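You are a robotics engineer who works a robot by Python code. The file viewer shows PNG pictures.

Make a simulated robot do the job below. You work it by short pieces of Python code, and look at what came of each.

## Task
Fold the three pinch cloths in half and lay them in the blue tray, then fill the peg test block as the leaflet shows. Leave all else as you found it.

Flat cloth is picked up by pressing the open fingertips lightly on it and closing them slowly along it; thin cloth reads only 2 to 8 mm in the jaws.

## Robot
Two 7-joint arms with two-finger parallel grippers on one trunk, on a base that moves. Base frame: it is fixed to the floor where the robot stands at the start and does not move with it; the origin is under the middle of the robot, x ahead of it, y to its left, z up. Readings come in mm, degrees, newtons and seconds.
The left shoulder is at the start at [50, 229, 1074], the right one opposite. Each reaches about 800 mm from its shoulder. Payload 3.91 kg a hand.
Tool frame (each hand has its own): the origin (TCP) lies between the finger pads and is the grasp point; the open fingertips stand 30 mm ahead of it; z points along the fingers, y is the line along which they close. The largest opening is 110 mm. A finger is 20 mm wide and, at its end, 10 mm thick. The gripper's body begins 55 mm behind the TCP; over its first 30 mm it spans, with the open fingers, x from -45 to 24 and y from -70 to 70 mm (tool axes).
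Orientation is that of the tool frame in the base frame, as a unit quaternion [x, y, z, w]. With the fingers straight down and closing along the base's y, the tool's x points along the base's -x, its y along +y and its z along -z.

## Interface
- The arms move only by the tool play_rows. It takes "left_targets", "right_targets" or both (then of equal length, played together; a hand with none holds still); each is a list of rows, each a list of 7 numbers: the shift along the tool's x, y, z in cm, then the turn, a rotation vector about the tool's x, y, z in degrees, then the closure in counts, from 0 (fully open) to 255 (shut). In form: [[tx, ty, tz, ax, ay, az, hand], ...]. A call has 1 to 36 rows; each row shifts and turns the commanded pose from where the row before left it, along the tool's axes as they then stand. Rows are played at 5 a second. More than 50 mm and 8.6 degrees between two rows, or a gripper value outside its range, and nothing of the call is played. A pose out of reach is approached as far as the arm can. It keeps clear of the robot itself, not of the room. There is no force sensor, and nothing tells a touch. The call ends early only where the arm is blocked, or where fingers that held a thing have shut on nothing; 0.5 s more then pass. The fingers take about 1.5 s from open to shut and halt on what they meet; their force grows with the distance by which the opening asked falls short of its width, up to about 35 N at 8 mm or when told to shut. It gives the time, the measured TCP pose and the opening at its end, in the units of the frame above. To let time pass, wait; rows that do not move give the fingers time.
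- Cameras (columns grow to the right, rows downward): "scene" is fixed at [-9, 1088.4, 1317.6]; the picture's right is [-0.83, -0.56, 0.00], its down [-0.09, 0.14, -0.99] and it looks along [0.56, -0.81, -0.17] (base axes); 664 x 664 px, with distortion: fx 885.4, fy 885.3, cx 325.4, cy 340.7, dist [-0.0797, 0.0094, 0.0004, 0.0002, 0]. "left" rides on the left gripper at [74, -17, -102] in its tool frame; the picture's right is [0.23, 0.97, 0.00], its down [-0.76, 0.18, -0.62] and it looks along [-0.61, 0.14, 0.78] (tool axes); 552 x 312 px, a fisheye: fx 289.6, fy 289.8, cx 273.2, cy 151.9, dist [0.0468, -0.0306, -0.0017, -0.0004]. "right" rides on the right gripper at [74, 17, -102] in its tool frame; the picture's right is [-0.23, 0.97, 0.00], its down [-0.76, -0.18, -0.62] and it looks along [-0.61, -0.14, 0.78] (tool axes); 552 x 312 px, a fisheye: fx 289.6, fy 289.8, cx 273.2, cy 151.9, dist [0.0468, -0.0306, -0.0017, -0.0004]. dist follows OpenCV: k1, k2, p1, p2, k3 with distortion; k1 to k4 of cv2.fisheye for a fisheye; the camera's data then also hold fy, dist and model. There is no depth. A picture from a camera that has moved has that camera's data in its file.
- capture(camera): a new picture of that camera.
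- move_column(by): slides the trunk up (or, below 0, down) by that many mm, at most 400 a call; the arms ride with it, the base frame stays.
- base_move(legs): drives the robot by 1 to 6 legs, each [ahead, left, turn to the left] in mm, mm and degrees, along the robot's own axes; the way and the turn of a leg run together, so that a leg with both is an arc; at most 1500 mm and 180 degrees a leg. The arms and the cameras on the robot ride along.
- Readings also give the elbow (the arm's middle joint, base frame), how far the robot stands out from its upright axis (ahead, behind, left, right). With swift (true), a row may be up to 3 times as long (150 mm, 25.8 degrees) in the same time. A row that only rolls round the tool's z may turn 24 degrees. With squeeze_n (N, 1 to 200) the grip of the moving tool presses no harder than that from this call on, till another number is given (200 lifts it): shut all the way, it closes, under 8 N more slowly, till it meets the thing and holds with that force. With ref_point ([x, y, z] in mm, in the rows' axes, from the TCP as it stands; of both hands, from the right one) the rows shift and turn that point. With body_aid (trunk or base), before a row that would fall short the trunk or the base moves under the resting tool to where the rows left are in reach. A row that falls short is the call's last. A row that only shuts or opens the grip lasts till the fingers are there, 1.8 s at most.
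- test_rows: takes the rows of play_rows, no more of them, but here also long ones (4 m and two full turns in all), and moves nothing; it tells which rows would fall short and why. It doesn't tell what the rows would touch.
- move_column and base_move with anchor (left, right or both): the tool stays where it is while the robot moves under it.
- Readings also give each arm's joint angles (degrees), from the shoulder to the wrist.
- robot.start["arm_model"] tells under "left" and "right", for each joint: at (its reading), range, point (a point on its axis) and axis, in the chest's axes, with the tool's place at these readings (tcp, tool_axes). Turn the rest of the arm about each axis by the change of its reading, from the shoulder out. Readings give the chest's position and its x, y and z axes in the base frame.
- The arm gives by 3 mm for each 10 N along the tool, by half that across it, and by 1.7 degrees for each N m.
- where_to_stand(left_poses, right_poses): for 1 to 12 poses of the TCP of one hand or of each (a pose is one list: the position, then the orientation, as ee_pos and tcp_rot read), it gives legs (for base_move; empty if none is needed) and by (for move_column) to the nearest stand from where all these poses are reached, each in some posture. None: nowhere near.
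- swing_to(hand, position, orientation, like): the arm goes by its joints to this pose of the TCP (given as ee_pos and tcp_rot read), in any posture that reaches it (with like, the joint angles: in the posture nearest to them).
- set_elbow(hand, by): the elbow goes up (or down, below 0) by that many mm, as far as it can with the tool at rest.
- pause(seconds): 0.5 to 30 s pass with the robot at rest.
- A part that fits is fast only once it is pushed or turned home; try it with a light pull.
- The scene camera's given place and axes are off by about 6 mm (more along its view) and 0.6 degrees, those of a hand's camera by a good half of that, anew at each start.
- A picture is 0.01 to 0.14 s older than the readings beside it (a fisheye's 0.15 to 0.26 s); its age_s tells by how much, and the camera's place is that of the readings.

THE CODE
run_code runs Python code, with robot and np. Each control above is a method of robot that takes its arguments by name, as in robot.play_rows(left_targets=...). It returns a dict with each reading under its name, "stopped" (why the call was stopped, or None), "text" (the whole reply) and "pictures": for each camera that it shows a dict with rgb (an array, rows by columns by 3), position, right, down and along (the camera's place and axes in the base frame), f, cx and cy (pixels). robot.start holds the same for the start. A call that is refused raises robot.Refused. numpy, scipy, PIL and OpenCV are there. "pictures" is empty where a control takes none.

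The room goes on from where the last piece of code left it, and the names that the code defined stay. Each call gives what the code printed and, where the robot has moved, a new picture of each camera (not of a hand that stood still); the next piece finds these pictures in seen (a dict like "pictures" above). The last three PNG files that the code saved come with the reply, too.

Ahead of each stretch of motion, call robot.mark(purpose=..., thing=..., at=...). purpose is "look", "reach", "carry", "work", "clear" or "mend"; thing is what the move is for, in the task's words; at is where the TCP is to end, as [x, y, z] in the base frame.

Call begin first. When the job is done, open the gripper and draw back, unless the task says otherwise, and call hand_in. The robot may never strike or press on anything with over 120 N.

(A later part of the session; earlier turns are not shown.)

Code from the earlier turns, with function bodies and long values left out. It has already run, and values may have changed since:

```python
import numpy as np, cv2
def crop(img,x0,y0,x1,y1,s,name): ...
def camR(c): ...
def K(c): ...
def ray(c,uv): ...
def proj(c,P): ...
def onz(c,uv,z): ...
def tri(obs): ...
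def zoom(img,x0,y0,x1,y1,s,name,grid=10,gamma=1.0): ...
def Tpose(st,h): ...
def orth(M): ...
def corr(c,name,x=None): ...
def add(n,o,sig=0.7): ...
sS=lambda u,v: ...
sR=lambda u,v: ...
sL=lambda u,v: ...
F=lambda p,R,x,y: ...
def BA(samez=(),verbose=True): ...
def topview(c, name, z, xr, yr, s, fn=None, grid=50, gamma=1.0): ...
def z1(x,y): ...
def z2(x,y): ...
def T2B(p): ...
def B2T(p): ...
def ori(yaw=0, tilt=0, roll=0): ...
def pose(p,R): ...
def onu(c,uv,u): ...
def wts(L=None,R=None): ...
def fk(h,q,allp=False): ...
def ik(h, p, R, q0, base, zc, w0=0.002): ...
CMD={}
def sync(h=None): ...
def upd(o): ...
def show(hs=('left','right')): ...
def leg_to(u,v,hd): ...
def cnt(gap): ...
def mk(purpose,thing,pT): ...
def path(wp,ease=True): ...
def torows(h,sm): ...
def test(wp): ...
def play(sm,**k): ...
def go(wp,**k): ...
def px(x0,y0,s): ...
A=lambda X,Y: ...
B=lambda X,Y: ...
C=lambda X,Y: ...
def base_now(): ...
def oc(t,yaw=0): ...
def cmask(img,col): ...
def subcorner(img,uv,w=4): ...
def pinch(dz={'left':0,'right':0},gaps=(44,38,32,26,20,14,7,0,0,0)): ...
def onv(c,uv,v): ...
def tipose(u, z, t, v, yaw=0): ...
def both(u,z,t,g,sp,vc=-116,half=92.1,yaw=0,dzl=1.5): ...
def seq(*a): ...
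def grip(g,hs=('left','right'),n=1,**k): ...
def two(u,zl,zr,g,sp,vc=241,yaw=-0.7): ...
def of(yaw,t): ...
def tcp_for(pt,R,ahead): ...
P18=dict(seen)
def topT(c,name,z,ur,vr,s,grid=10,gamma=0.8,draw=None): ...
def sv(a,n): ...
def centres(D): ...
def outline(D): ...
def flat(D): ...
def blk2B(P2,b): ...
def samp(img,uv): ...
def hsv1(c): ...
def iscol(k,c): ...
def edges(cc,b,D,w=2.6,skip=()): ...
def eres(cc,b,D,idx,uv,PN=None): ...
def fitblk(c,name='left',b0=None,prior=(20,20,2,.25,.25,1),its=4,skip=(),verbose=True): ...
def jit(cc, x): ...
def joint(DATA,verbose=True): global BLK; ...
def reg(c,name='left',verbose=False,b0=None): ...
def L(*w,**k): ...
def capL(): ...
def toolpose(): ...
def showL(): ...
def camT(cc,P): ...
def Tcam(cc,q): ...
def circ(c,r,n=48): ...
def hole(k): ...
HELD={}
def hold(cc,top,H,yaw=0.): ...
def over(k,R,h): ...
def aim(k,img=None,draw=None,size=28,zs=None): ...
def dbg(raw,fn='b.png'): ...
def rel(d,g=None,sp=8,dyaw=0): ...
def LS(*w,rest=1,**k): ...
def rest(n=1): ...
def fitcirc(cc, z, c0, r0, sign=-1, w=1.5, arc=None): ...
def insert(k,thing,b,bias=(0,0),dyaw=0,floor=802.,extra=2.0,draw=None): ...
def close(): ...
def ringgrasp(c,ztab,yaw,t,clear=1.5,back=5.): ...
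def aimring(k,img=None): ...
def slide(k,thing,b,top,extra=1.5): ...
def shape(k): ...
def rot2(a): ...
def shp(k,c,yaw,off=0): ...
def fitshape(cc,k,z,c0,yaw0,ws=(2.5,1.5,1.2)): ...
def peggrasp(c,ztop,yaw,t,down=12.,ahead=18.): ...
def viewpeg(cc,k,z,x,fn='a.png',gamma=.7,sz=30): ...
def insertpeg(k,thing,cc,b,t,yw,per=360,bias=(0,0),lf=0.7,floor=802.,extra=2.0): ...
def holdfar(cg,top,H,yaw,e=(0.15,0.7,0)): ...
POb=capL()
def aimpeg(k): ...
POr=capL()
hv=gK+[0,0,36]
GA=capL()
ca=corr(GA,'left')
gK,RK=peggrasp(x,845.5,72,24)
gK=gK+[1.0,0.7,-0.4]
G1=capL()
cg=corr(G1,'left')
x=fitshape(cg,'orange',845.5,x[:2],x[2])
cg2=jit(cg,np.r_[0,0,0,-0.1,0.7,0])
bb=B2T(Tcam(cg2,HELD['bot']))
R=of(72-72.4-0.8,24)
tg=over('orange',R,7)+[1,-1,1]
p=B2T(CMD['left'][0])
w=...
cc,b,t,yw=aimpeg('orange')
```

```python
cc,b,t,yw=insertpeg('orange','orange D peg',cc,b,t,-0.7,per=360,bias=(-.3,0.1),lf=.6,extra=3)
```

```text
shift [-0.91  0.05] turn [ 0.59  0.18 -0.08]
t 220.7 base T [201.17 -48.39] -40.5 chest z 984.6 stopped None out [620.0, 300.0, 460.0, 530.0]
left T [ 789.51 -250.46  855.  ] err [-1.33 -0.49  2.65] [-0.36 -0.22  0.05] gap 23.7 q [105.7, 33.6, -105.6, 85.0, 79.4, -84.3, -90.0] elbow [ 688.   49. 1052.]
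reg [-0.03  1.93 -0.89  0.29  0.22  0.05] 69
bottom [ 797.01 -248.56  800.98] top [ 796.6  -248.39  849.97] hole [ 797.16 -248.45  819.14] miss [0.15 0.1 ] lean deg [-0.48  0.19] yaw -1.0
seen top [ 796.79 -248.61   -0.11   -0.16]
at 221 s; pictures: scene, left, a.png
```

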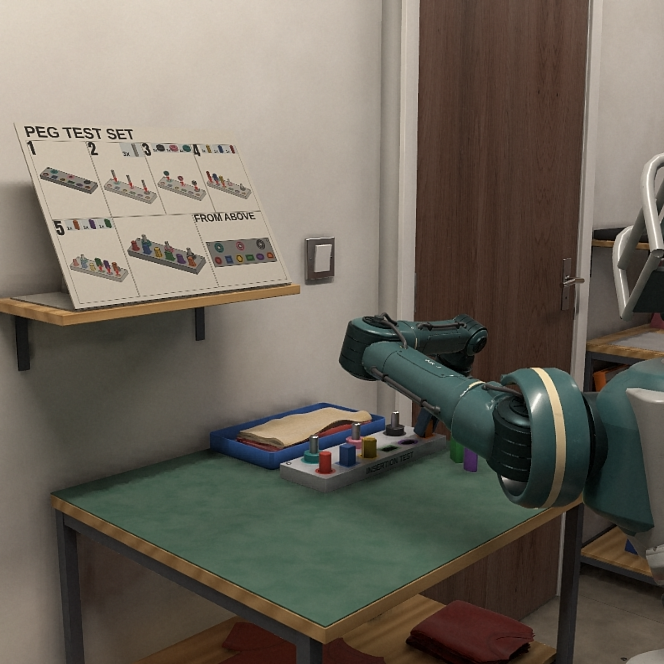

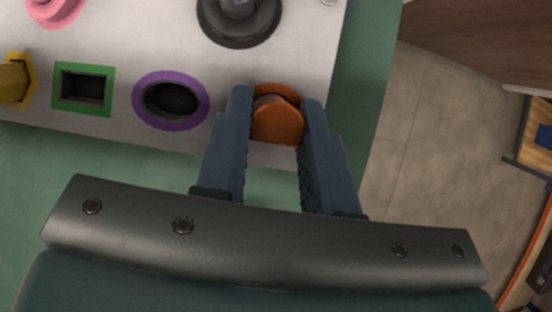

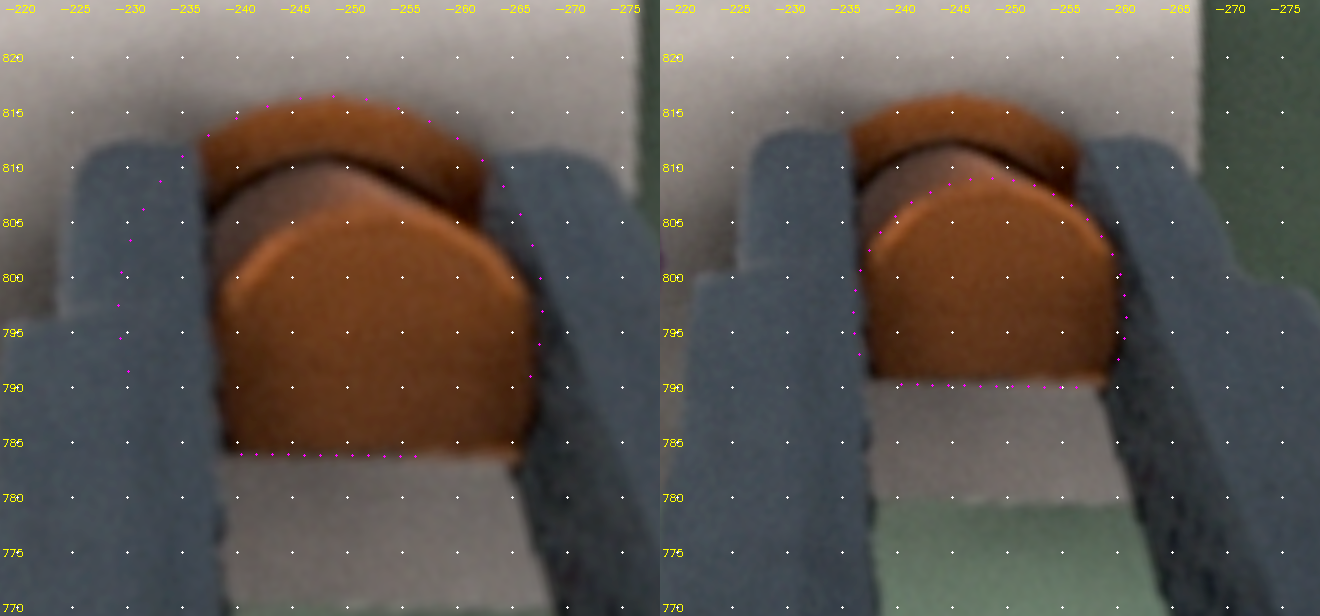

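```python
gK,RK=peggrasp((666,-205),844.5,-16,24); hv=gK+[0,0,36]; print(gK)
p=B2T(CMD['left'][0]); R=CMD['left'][1]
w=[(p+[-5,0,38],R,35,20),(hv+[28,-10,8],of(-13,24),33,32),(hv,RK,32,18)]
test({'left':w})
mk('clear','orange D peg',w[0][0])
o=grip(35,('left',))
mk('reach','purple oval peg',hv)
o=LS(*w,rest=2); showL()
GA=capL(); ca=corr(GA,'left'); reg(GA,verbose=True)
x=fitshape(ca,'purple',844.5,(666,-205),74); print(x); viewpeg(ca,'purple',844.5,x,gamma=.7)
```

```text
[ 658.96 -202.98  848.94]
rows 8
every row is in reach
t 223.4 base T [201.17 -48.39] -40.5 chest z 985.6 stopped None out [480.0, 300.0, 490.0, 530.0]
left T [ 657.83 -202.55  885.6 ] err [-1.13  0.44  0.66] [-0.2  -0.07  0.08] gap 31.7 q [113.3, 42.2, -102.2, 118.3, 82.8, -88.7, -81.2] elbow [ 685.  101. 1077.]
[ 665.89 -207.16   74.75   -0.22]
at 223 s; pictures: scene, left, a.png
```

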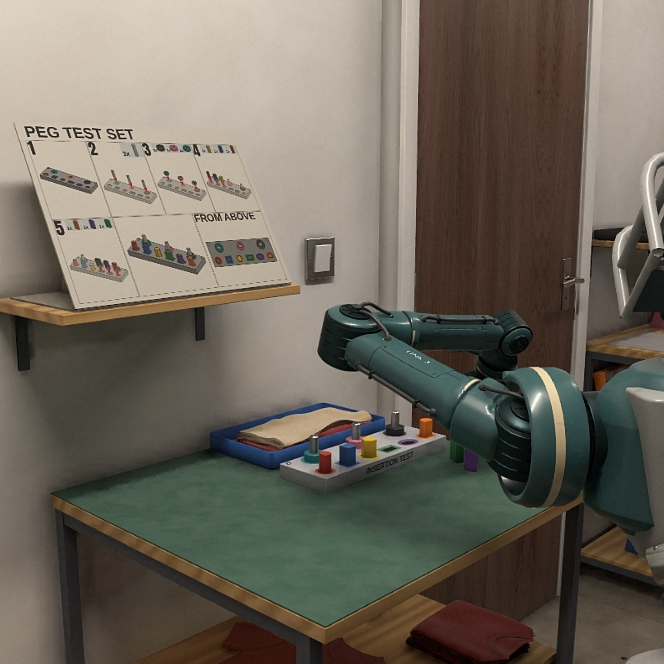

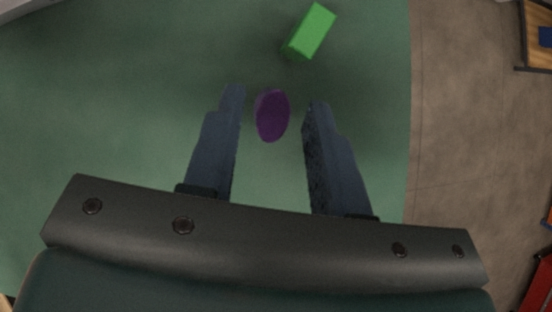

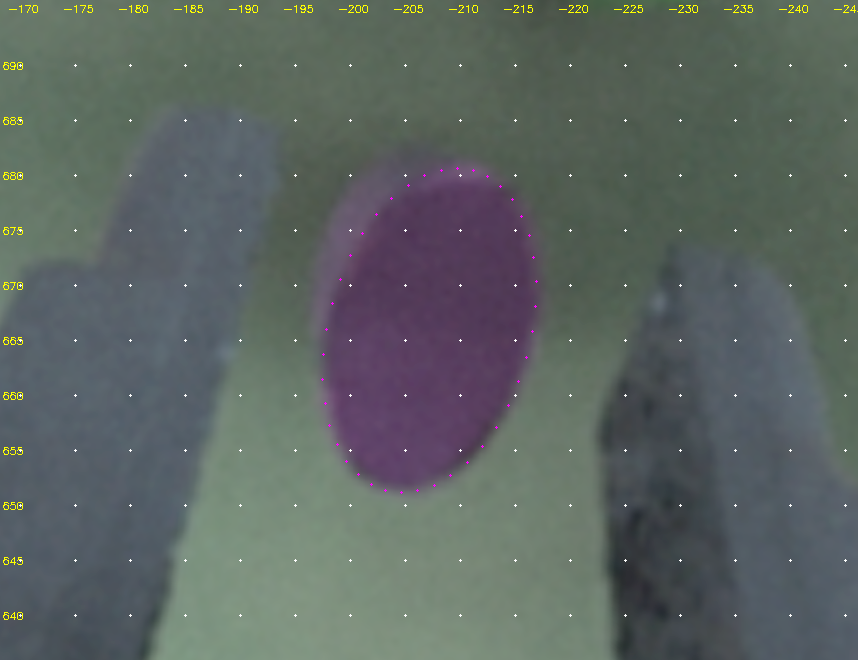

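```python
GAp=GA
gK,RK=peggrasp(x,844.5,-15.3,24); gK=gK+[1.0,0,-0.5]
mk('reach','purple oval peg',gK)
o=LS((gK+[0,0,16],RK,31,12),(gK,RK,31,9),rest=0); o=close(); showL()
G1=capL(); cg=corr(G1,'left')
x=fitshape(cg,'purple',844.5,x[:2],x[2],ws=(1.5,1.2)); print(x); viewpeg(cg,'purple',844.5,x,gamma=.6,sz=25)
print('green',fitshape(cg,'green',844.5,(713,-232),55),fitshape(corr(GAp,'left'),'green',844.5,(713,-232),55))
```

```text
t 225.8 base T [201.17 -48.39] -40.5 chest z 985.6 stopped None out [480.0, 300.0, 490.0, 530.0]
left T [ 658.88 -205.42  848.5 ] err [-0.95 -0.19  0.06] [-0.31 -0.14 -0.15] gap 17.8 q [109.0, 41.7, -104.6, 118.9, 77.7, -86.1, -78.4] elbow [ 690.   95. 1060.]
[ 665.96 -207.82   72.9    -0.13]
green [ 712.68 -232.57   54.5     0.06] [ 712.67 -232.94   54.46    0.  ]
at 226 s; pictures: scene, left, a.png
```

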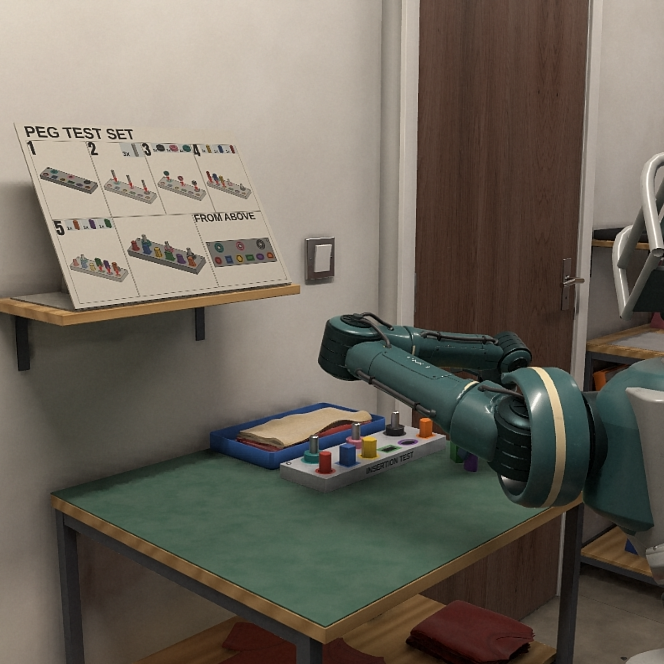

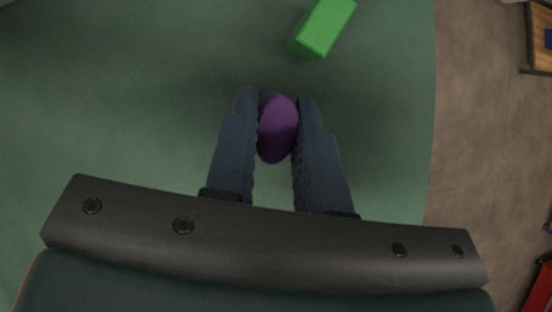

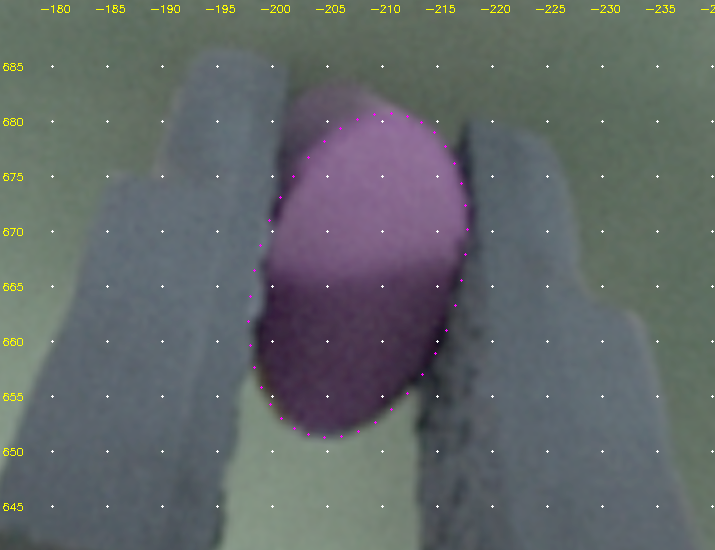

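```python
holdfar(cg,(666.2,-207.8,844.5),49,74.0-180,e=(0.3,0.3,0))
R=of(89.9,24); tg=over('purple',R,7)+[1,-1,1]; p=B2T(CMD['left'][0]); print(tg)
w=[(p+[0,3,26],of(-12,24),0,14),((700,-190,898),of(28,24),0,26),(tg+[-22,3,16],of(78,24),0,30),(tg,R,0,12)]
test({'left':w})
mk('carry','purple oval peg',tg)
o=LS(*w,rest=2); showL()
cc,b,t,yw=aimpeg('purple')
```

```text
bottom in tool [-15.5   -0.18  51.04]
[ 799.09 -200.28  880.04]
rows 19
every row is in reach
t 230.1 base T [201.17 -48.39] -40.5 chest z 984.6 stopped None out [660.0, 300.0, 400.0, 530.0]
left T [ 797.36 -200.48  879.5 ] err [-1.74 -0.2  -0.54] [-0.1  -0.18 -0.35] gap 17.8 q [108.6, 22.3, -115.8, 55.6, 105.3, -107.2, -23.1] elbow [ 669.   -6. 1070.]
reg [ 1.09  0.61 -0.35 -0.45  0.29 -0.06] 60
bottom [ 799.05 -194.16  826.33] top [ 799.09 -193.7   875.33] hole [ 797.92 -192.67  819.11] miss [-1.13  1.49] lean deg [0.04 0.53] yaw -0.95
seen top [ 798.95 -194.     -1.     -0.13]
at 230 s; pictures: scene, left, a.png
```

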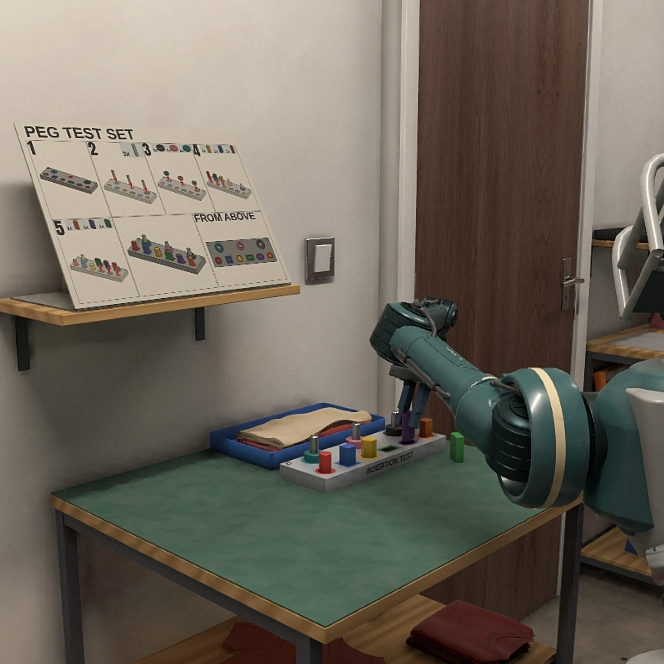

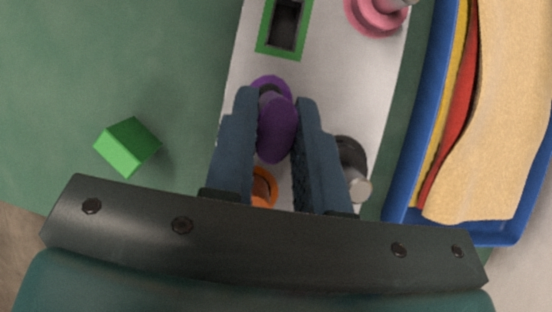

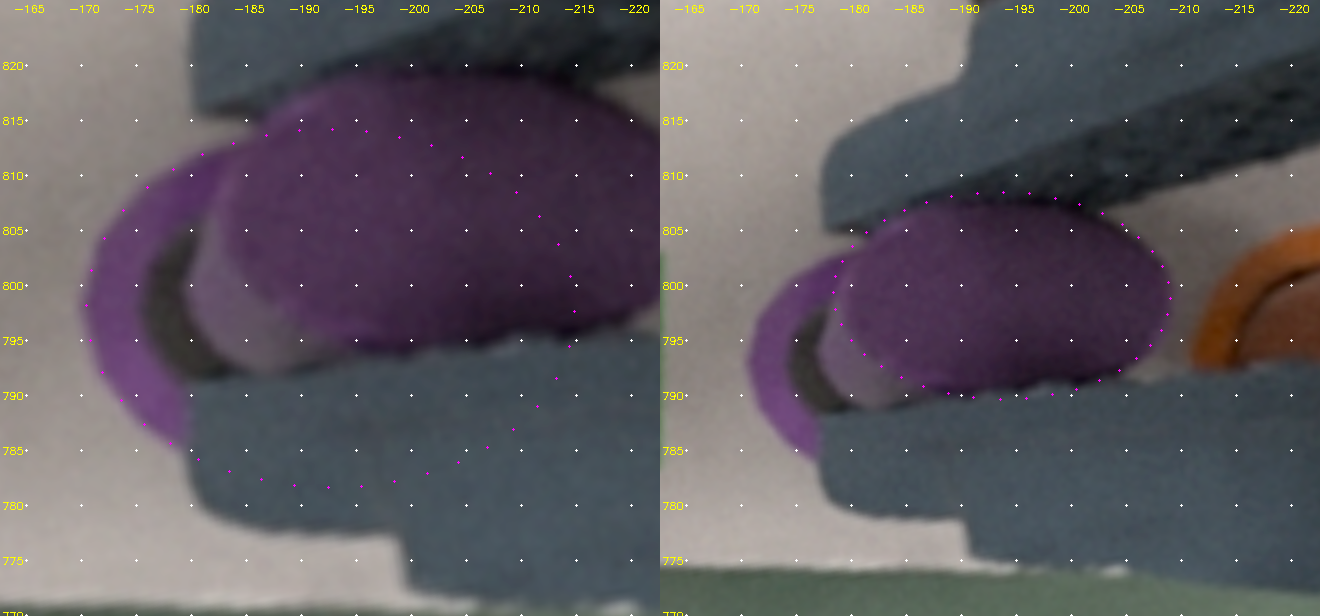

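```python
cc,b,t,yw=insertpeg('purple','purple oval peg',cc,b,t,yw,per=180,bias=(0,0.2),lf=.5,extra=3)
```

```text
shift [-1.13  1.69] turn [ 0.27 -0.02  0.17]
t 232.0 base T [201.17 -48.39] -40.5 chest z 985.2 stopped None out [660.0, 300.0, 410.0, 530.0]
left T [ 797.03 -199.01  854.7 ] err [-0.94 -0.17  2.03] [-0.03  0.07  0.03] gap 17.8 q [106.8, 22.5, -117.4, 56.5, 105.6, -104.6, -22.0] elbow [ 671.   -6. 1061.]
reg [ 1.35 -0.36 -0.8  -0.14  0.25 -0.03] 44
bottom [ 798.88 -192.23  800.97] top [ 799.09 -192.34  849.97] hole [ 797.92 -192.67  819.11] miss [-0.95 -0.45] lean deg [ 0.25 -0.13] yaw -0.47
seen top [ 798.8  -192.68   -0.69   -0.02]
at 232 s; pictures: scene, left, a.png
```

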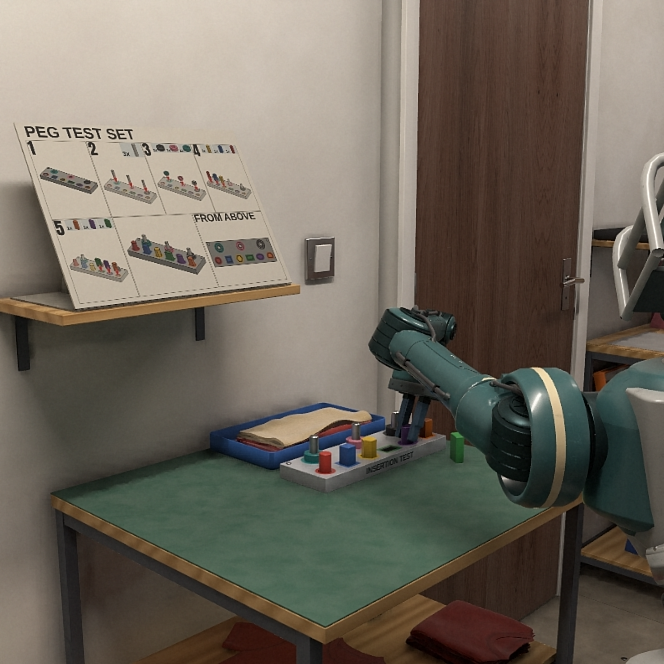

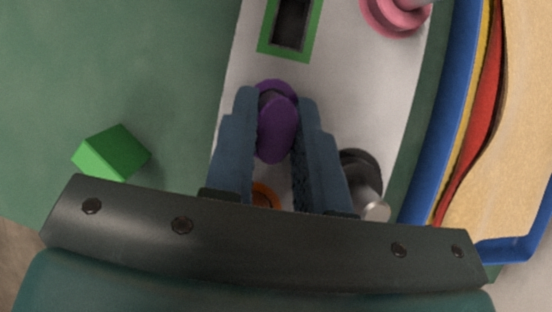

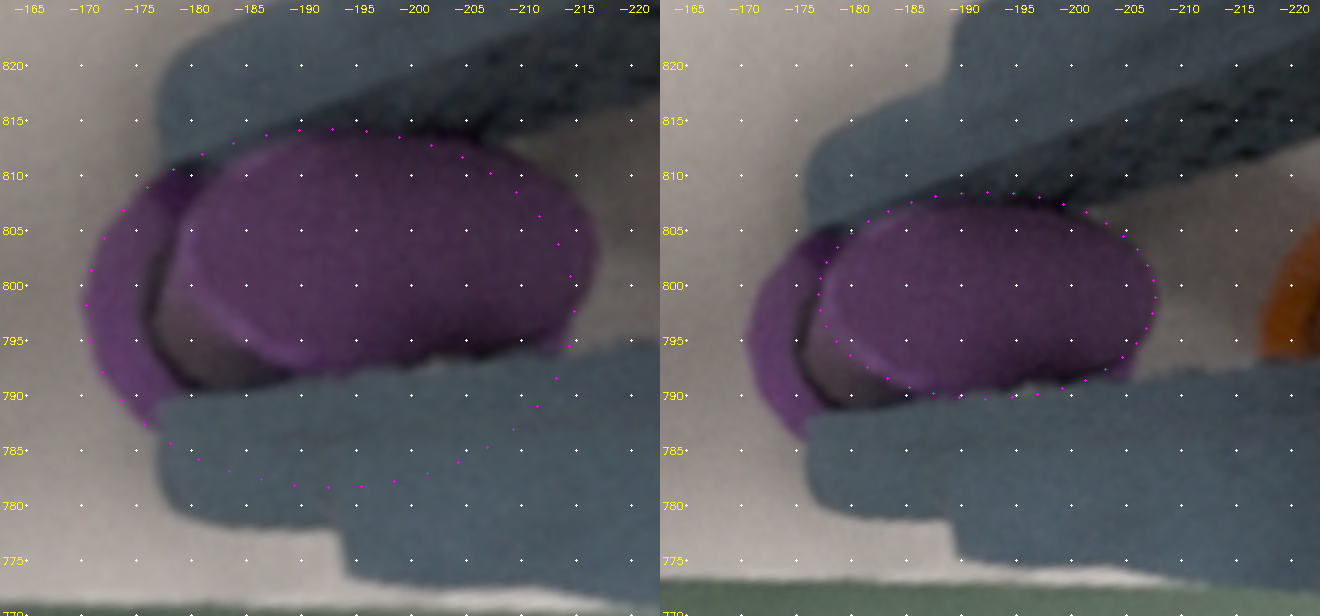

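```python
gK,RK=peggrasp((712.5,-230.5),844.5,54.6,26); hv=gK+[0,0,36]; print(gK)
p=B2T(CMD['left'][0]); R=CMD['left'][1]
w=[(p+[0,-4,38],R,29,20),(hv+[26,12,8],of(63,26),40,30),(hv,RK,42,18)]
test({'left':w})
mk('clear','purple oval peg',w[0][0])
o=grip(29,('left',))
mk('reach','green rectangular peg',hv)
o=LS(*w,rest=2); showL()
GA=capL(); ca=corr(GA,'left'); reg(GA,verbose=True)
x=fitshape(ca,'green',844.5,(712.5,-230.5),54.6); print(x); viewpeg(ca,'green',844.5,x,gamma=.7)
```

```text
[ 707.93 -236.93  848.68]
rows 9
every row is in reach
t 235.0 base T [201.17 -48.39] -40.5 chest z 985.0 stopped None out [570.0, 300.0, 400.0, 530.0]
left T [ 706.96 -237.54  884.7 ] err [-0.97 -0.61  0.03] [0.14 0.1  0.  ] gap 41.4 q [114.0, 20.6, -113.6, 80.7, 101.1, -102.4, -32.6] elbow [ 657.   -9. 1098.]
reg [ 0.83  0.29 -0.53  0.12  0.16  0.02] 52
[ 712.88 -230.04   54.89   -0.05]
at 235 s; pictures: scene, left, a.png
```

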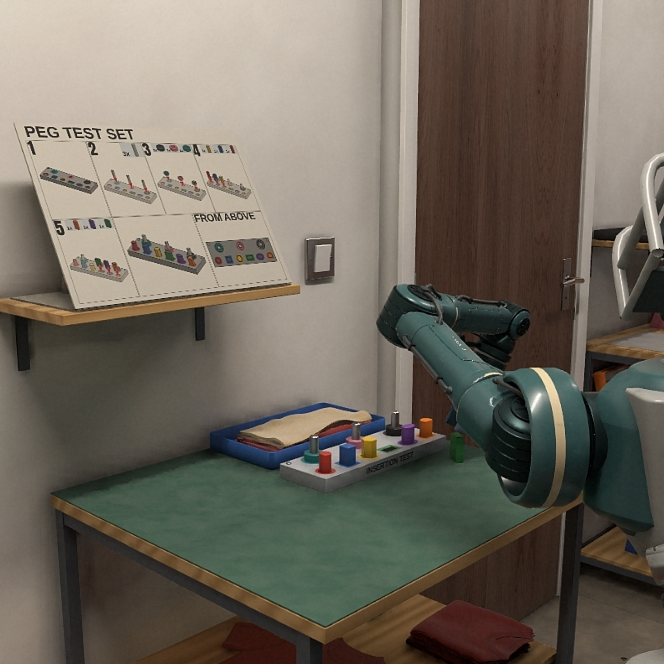

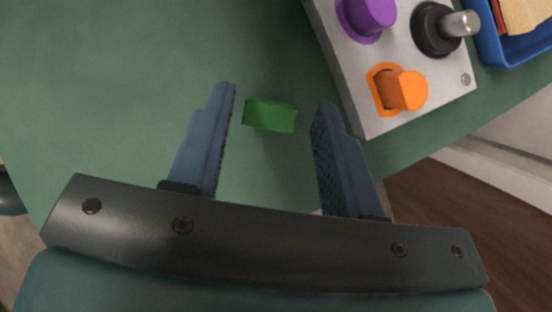

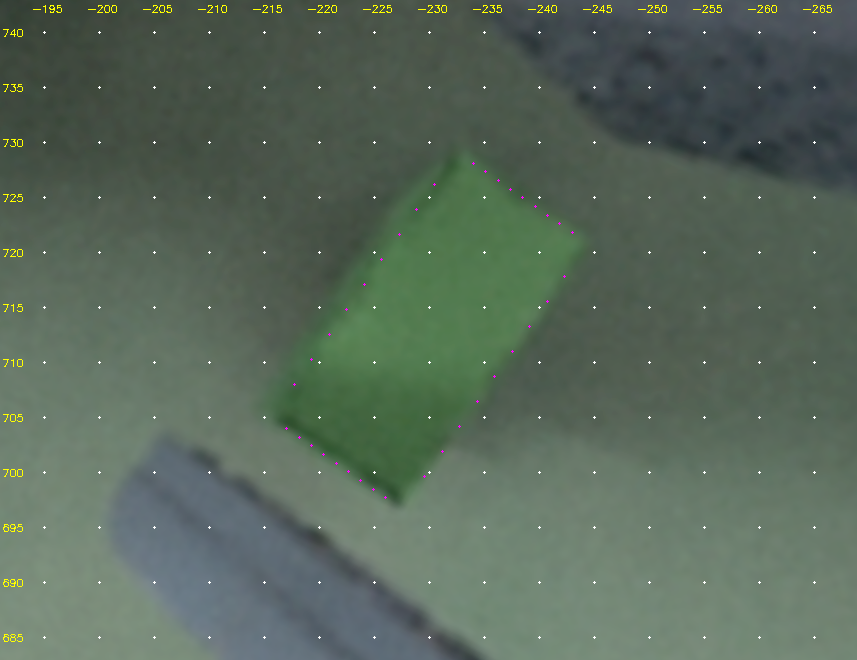

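```python
gK,RK=peggrasp(x,844.5,54.7,26); gK=gK+[1.0,0.3,-0.3]
mk('reach','green rectangular peg',gK)
o=LS((gK+[0,0,16],RK,42,12),(gK,RK,42,9),rest=0); o=close(); showL()
G1=capL(); cg=corr(G1,'left')
x=fitshape(cg,'green',844.5,x[:2],x[2],ws=(1.5,1.2)); print(x); viewpeg(cg,'green',844.5,x,gamma=.6,sz=25)
```

```text
t 237.3 base T [201.17 -48.39] -40.5 chest z 985.0 stopped None out [570.0, 300.0, 400.0, 530.0]
left T [ 708.14 -236.65  848.2 ] err [-1.18 -0.47 -0.18] [-0.08 -0.02  0.  ] gap 29.2 q [110.4, 21.2, -114.5, 82.2, 98.4, -99.2, -30.5] elbow [ 663.  -10. 1080.]
[ 713.68 -230.46   55.19    0.02]
at 237 s; pictures: scene, left, a.png
```

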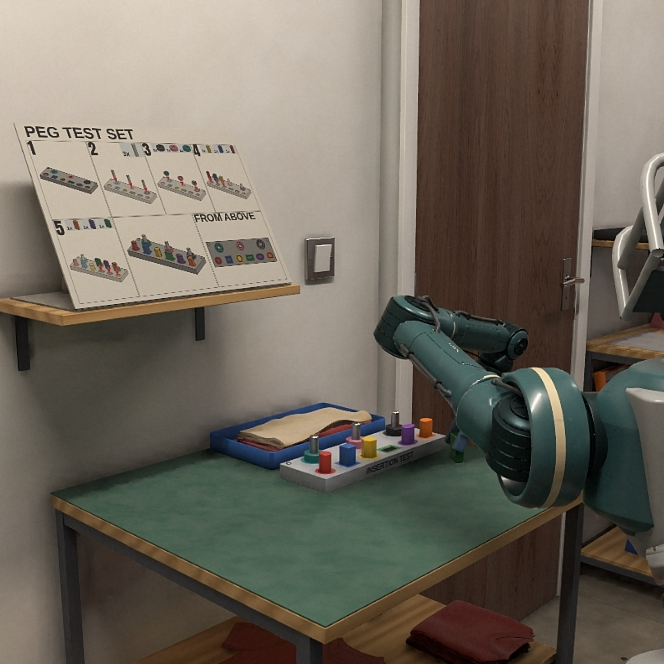

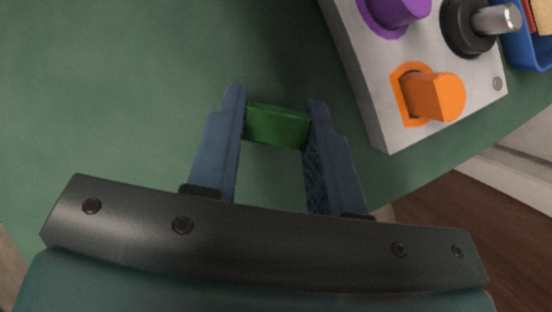

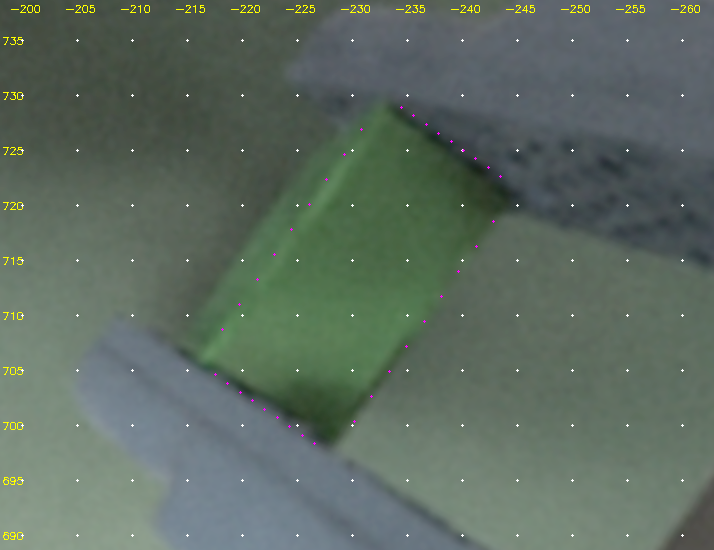

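```python
holdfar(cg,(713.4,-230.25,844.5),49,55.0,e=(0.1,0.2,0))
R=of(54.7-55.0-0.8,26); tg=over('green',R,7)+[2.5,-1,1.5]; p=B2T(CMD['left'][0]); print(tg)
w=[(p+[0,4,24],of(52,26),0,14),((735,-160,892),of(18,26),0,26),(tg+[-18,-1,10],of(1,26),0,28),(tg,R,0,12)]
test({'left':w})
mk('carry','green rectangular peg',tg)
o=LS(*w,rest=2); showL()
cc,b,t,yw=aimpeg('green')
```

```text
bottom in tool [-15.79   0.07  50.98]
[ 793.03 -137.67  880.31]
rows 13
every row is in reach
t 240.4 base T [201.17 -48.39] -40.5 chest z 985.7 stopped None out [540.0, 300.0, 540.0, 530.0]
left T [ 792.06 -138.15  880.4 ] err [-0.97 -0.48  0.1 ] [ 0.01 -0.09  0.13] gap 29.2 q [119.2, 52.6, -115.6, 105.3, 80.0, -83.2, -90.1] elbow [ 679.  161. 1077.]
reg [ 0.01  1.71 -2.31  0.11  0.67  0.06] 118
bottom [ 798.44 -136.4   825.37] top [ 798.77 -136.37  874.37] hole [ 798.68 -136.89  819.07] miss [ 0.25 -0.5 ] lean deg [0.39 0.02] yaw -0.53
seen top [ 798.2  -136.93   -0.57   -0.46]
at 240 s; pictures: scene, left, a.png
```

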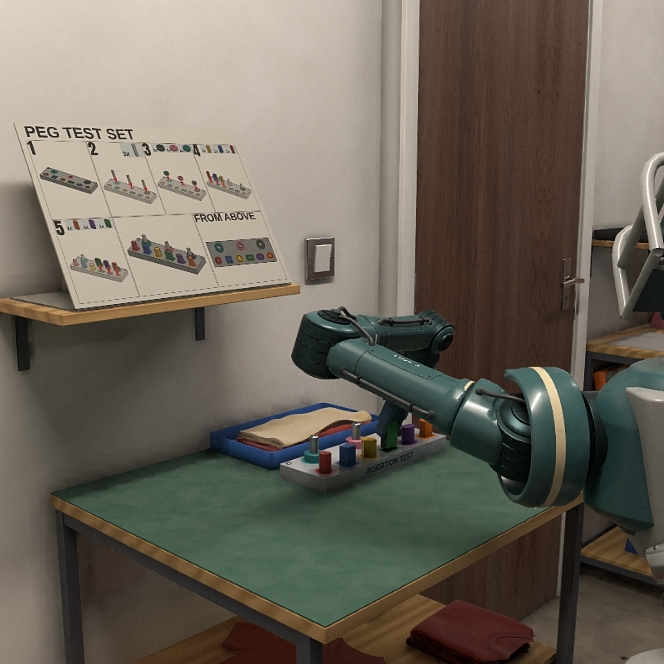

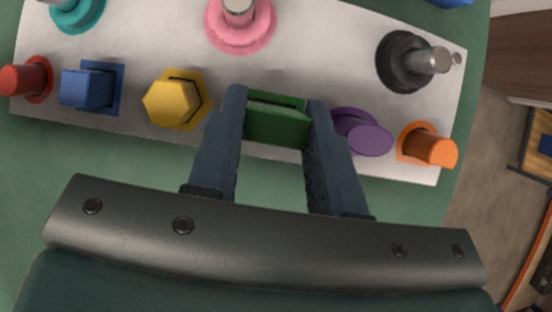

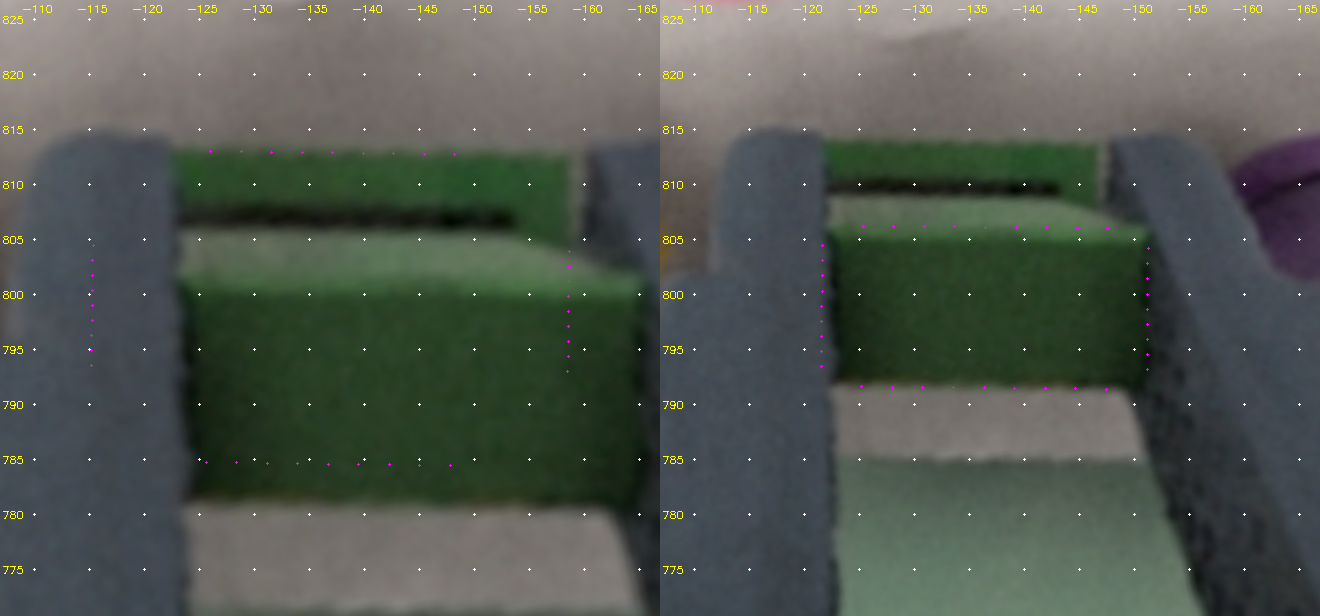

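```python
cc,b,t,yw=insertpeg('green','green rectangular peg',cc,b,t,yw,per=180,bias=(-.1,0.1),lf=.5,extra=3)
```

```text
shift [ 0.15 -0.4 ] turn [ 0.01 -0.2  -0.25]
t 242.1 base T [201.16 -48.29] -40.5 chest z 985.2 stopped None out [540.0, 300.0, 540.0, 530.0]
left T [ 791.3  -138.47  857.6 ] err [-1.7  -0.43  3.7 ] [ 0.01 -0.04 -0.1 ] gap 29.2 q [117.8, 52.5, -117.9, 106.2, 77.9, -80.2, -88.6] elbow [ 680.  160. 1072.]
reg [ 0.22  1.46 -2.38  0.18  0.6   0.12] 109
bottom [ 798.44 -136.82  802.83] top [ 798.53 -136.78  851.83] hole [ 798.68 -136.89  819.07] miss [ 0.24 -0.07] lean deg [0.11 0.04] yaw -0.95
seen top [ 797.66 -137.3    -0.46   -0.23]
at 242 s; pictures: scene, left, a.png
```

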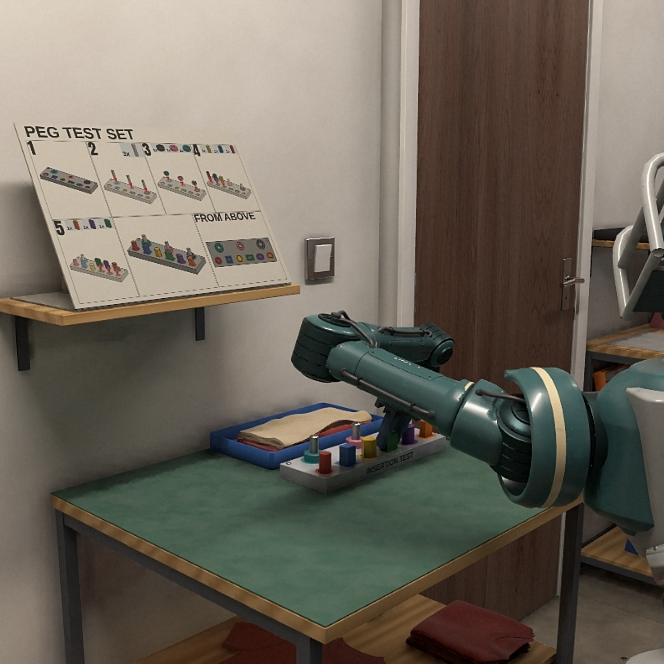

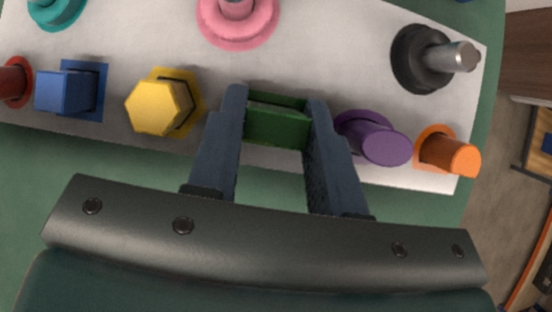

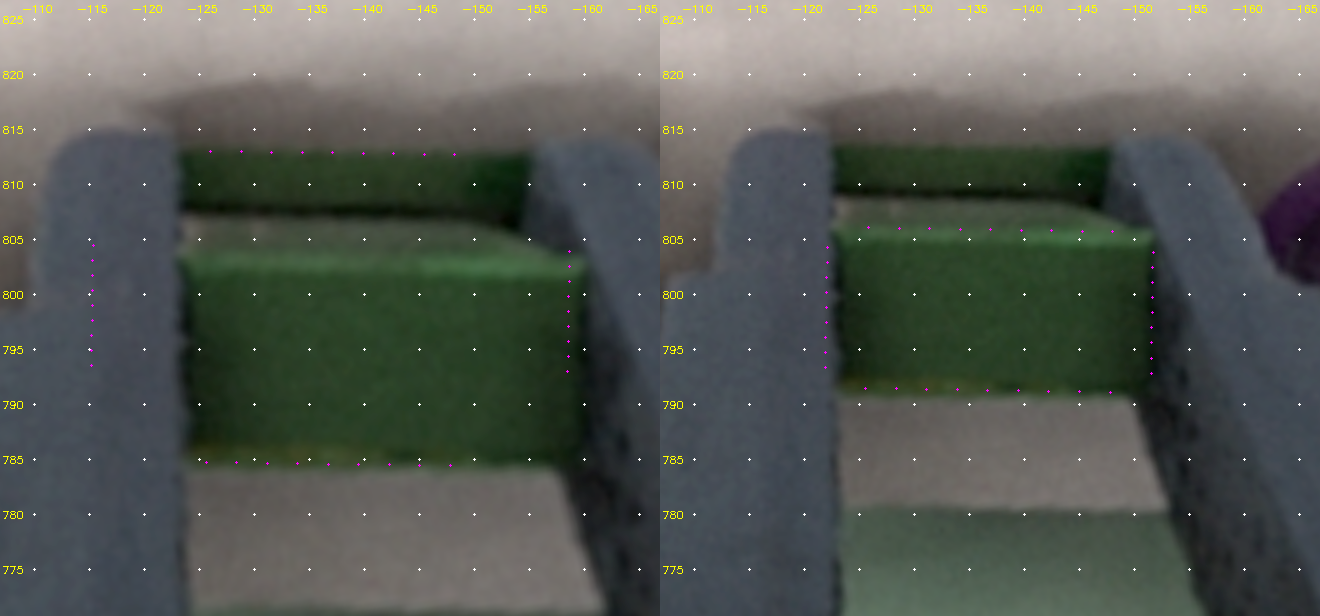

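```python
p=B2T(CMD['left'][0]); R=CMD['left'][1]
w=[(p+[-7,0,40],R,40,20),((720,-125,965),of(-8,42),110,30)]
test({'left':w})
mk('clear','green rectangular peg',w[-1][0])
o=grip(39,('left',))
o=LS(*w,rest=2); showL()
PF=capL(); SF=robot.capture(camera='scene')['pictures']['scene']
cf=reg(PF,verbose=True)
zoom(SF['rgb'],200,385,470,505,6,'a.png',gamma=.75)
zoom(PF['rgb'],60,0,500,200,3.5,'b.png',gamma=.8)
sv(topT(cf,None,851,(760,900),(-290,70),4),'c.png')
for k in ('blue','yellow','green','purple','orange'):
    print(k,[(fitshape(cf,k,z,hole(k),-.8)[:2]-hole(k)[:2]).round(1) for z in (849,851,853)])
```

```text
rows 7
every row is in reach
t 244.6 base T [201.17 -48.39] -40.5 chest z 984.1 stopped None out [500.0, 300.0, 540.0, 530.0]
left T [ 718.88 -124.99  965.4 ] err [-1.12  0.01  0.4 ] [-0.2  -0.05 -0.03] gap 109.8 q [133.0, 54.4, -112.8, 125.7, 75.4, -93.0, -82.4] elbow [ 657.  187. 1112.]
reg [-0.36  2.14 -4.35  0.09  0.53  0.19] 196
blue [array([0.8, 0.1]), array([ 0.1, -0.6]), array([-0.7, -1.3])]
yellow [array([ 0., -0.]), array([-0.7, -0.3]), array([-1.5, -0.5])]
green [array([-0.2, -0.9]), array([-1. , -0.6]), array([-1.7, -0.2])]
purple [array([ 0.9, -0.7]), array([ 0.2, -0. ]), array([-0.6,  0.8])]
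orange [array([ 0.1, -0.5]), array([-0.7,  0.7]), array([-1.4,  2. ])]
at 245 s; pictures: scene, left, a.png, b.png, c.png
```

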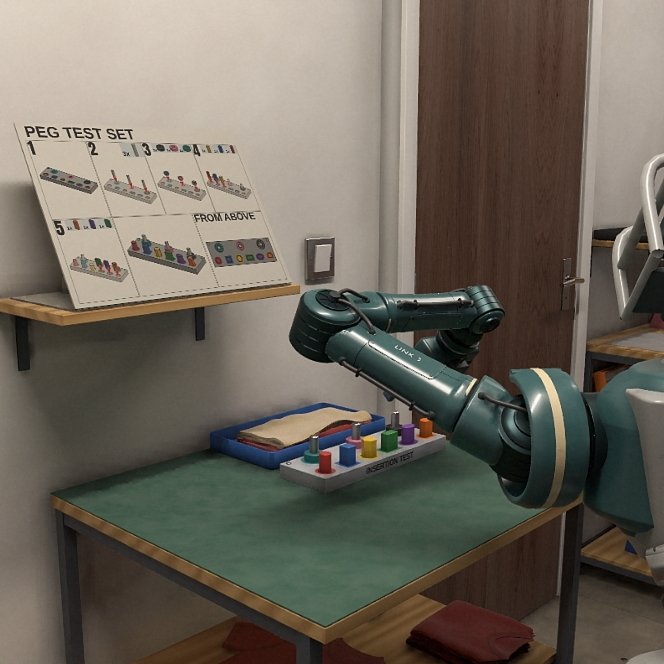

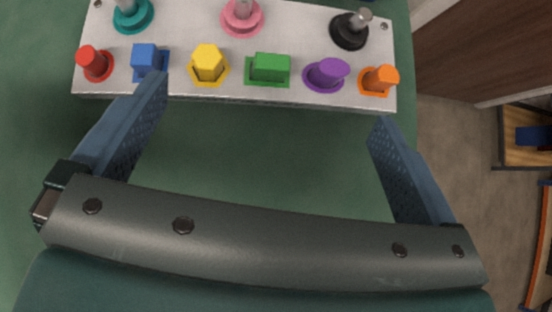

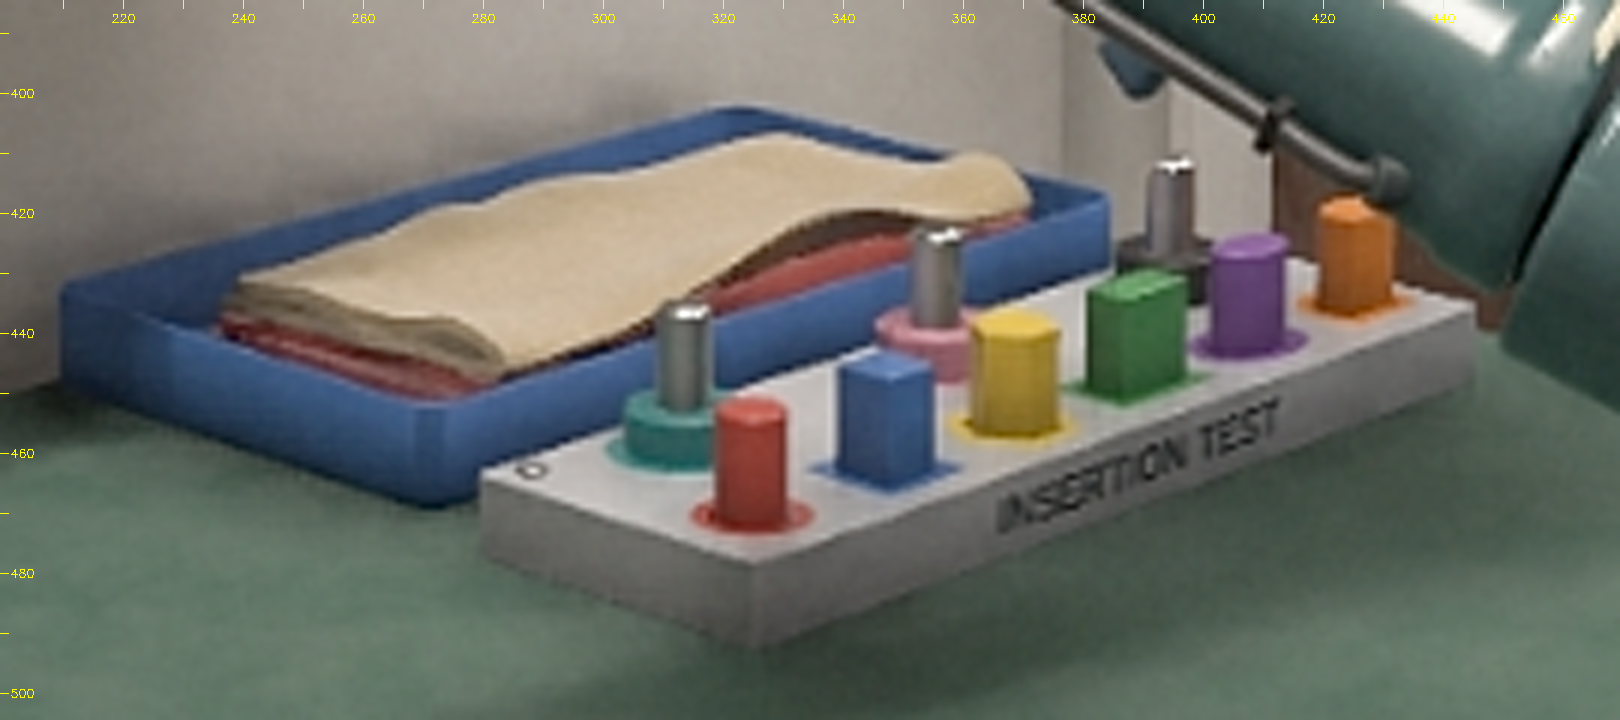

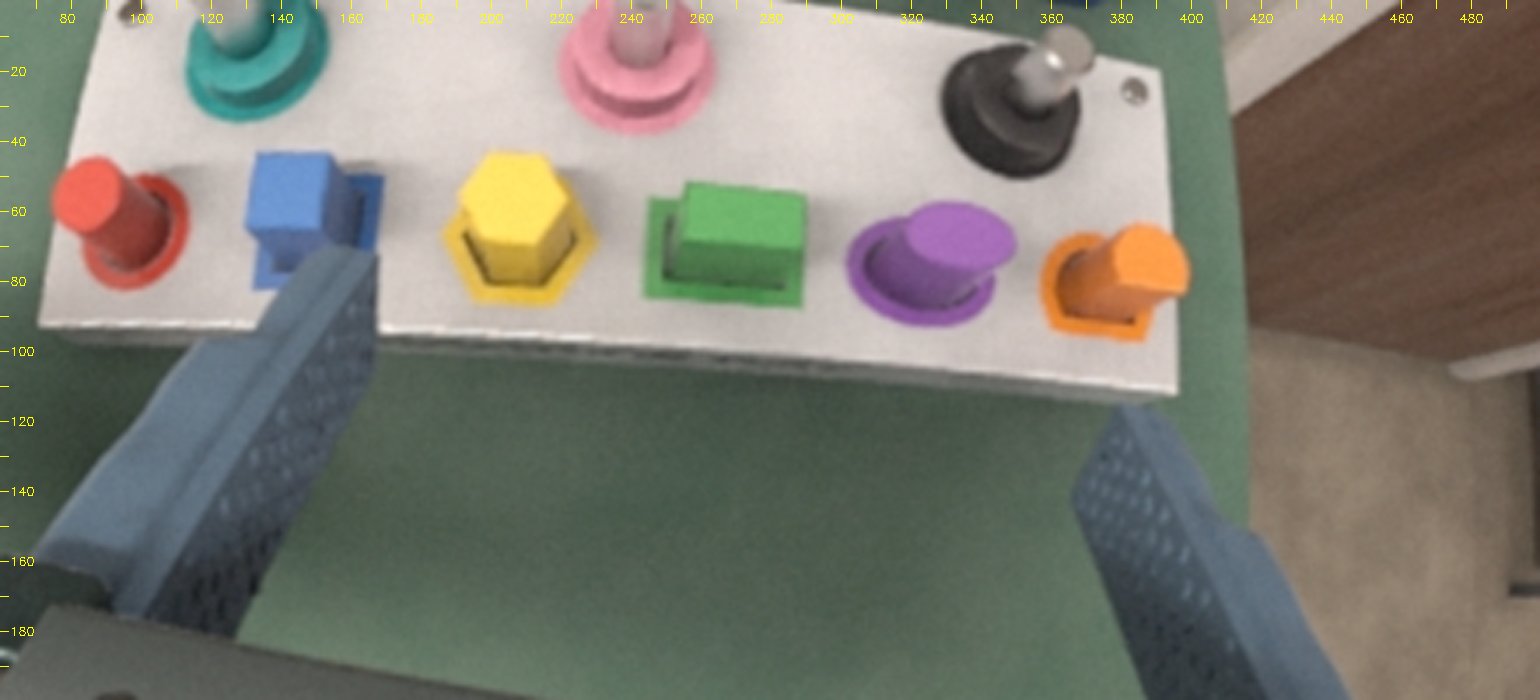

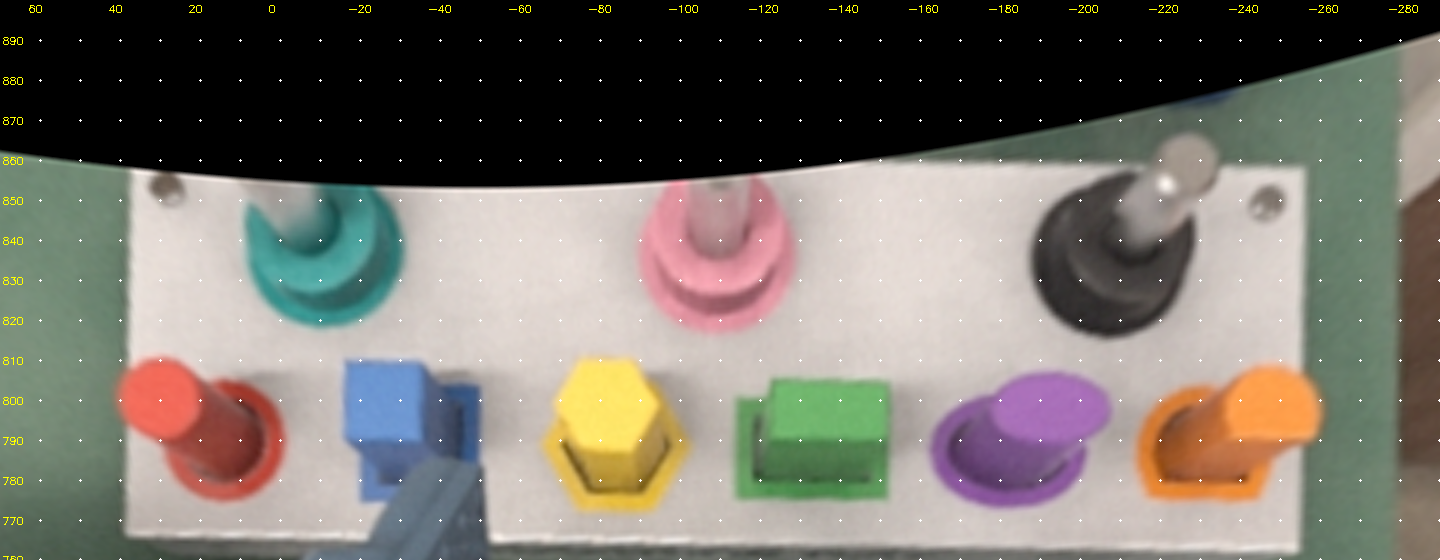

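```python
sc2=reg(SF,'scene',verbose=True)
a_=px(200,385,6)
for n,p_,u in [('wave top',(860,210),945),('hump',(985,153),960),('crease left',(500,372),932),('far right corner',(790,133),1062),('far left top',(240,277),1055)]:
    print(n,onu(sc2,a_(*p_),u))
l18=reg(P18['left'])
sv(np.vstack([topT(l18,None,z,(910,1110),(-290,60),3.3) for z in (832,)]+[topT(sc2,None,832,(910,1110),(-290,60),3.3)]),'a.png')
```

```text
reg [ 0.21  0.64  0.15  0.11 -0.14 -0.1 ] 58
wave top [ 945.   -175.65  836.86]
hump [ 960.   -255.92  837.26]
crease left [932.     1.35 825.46]
far right corner [1062.   -269.12  822.6 ]
far left top [1055.     -3.37  828.67]
at 245 s; pictures: a.png
```

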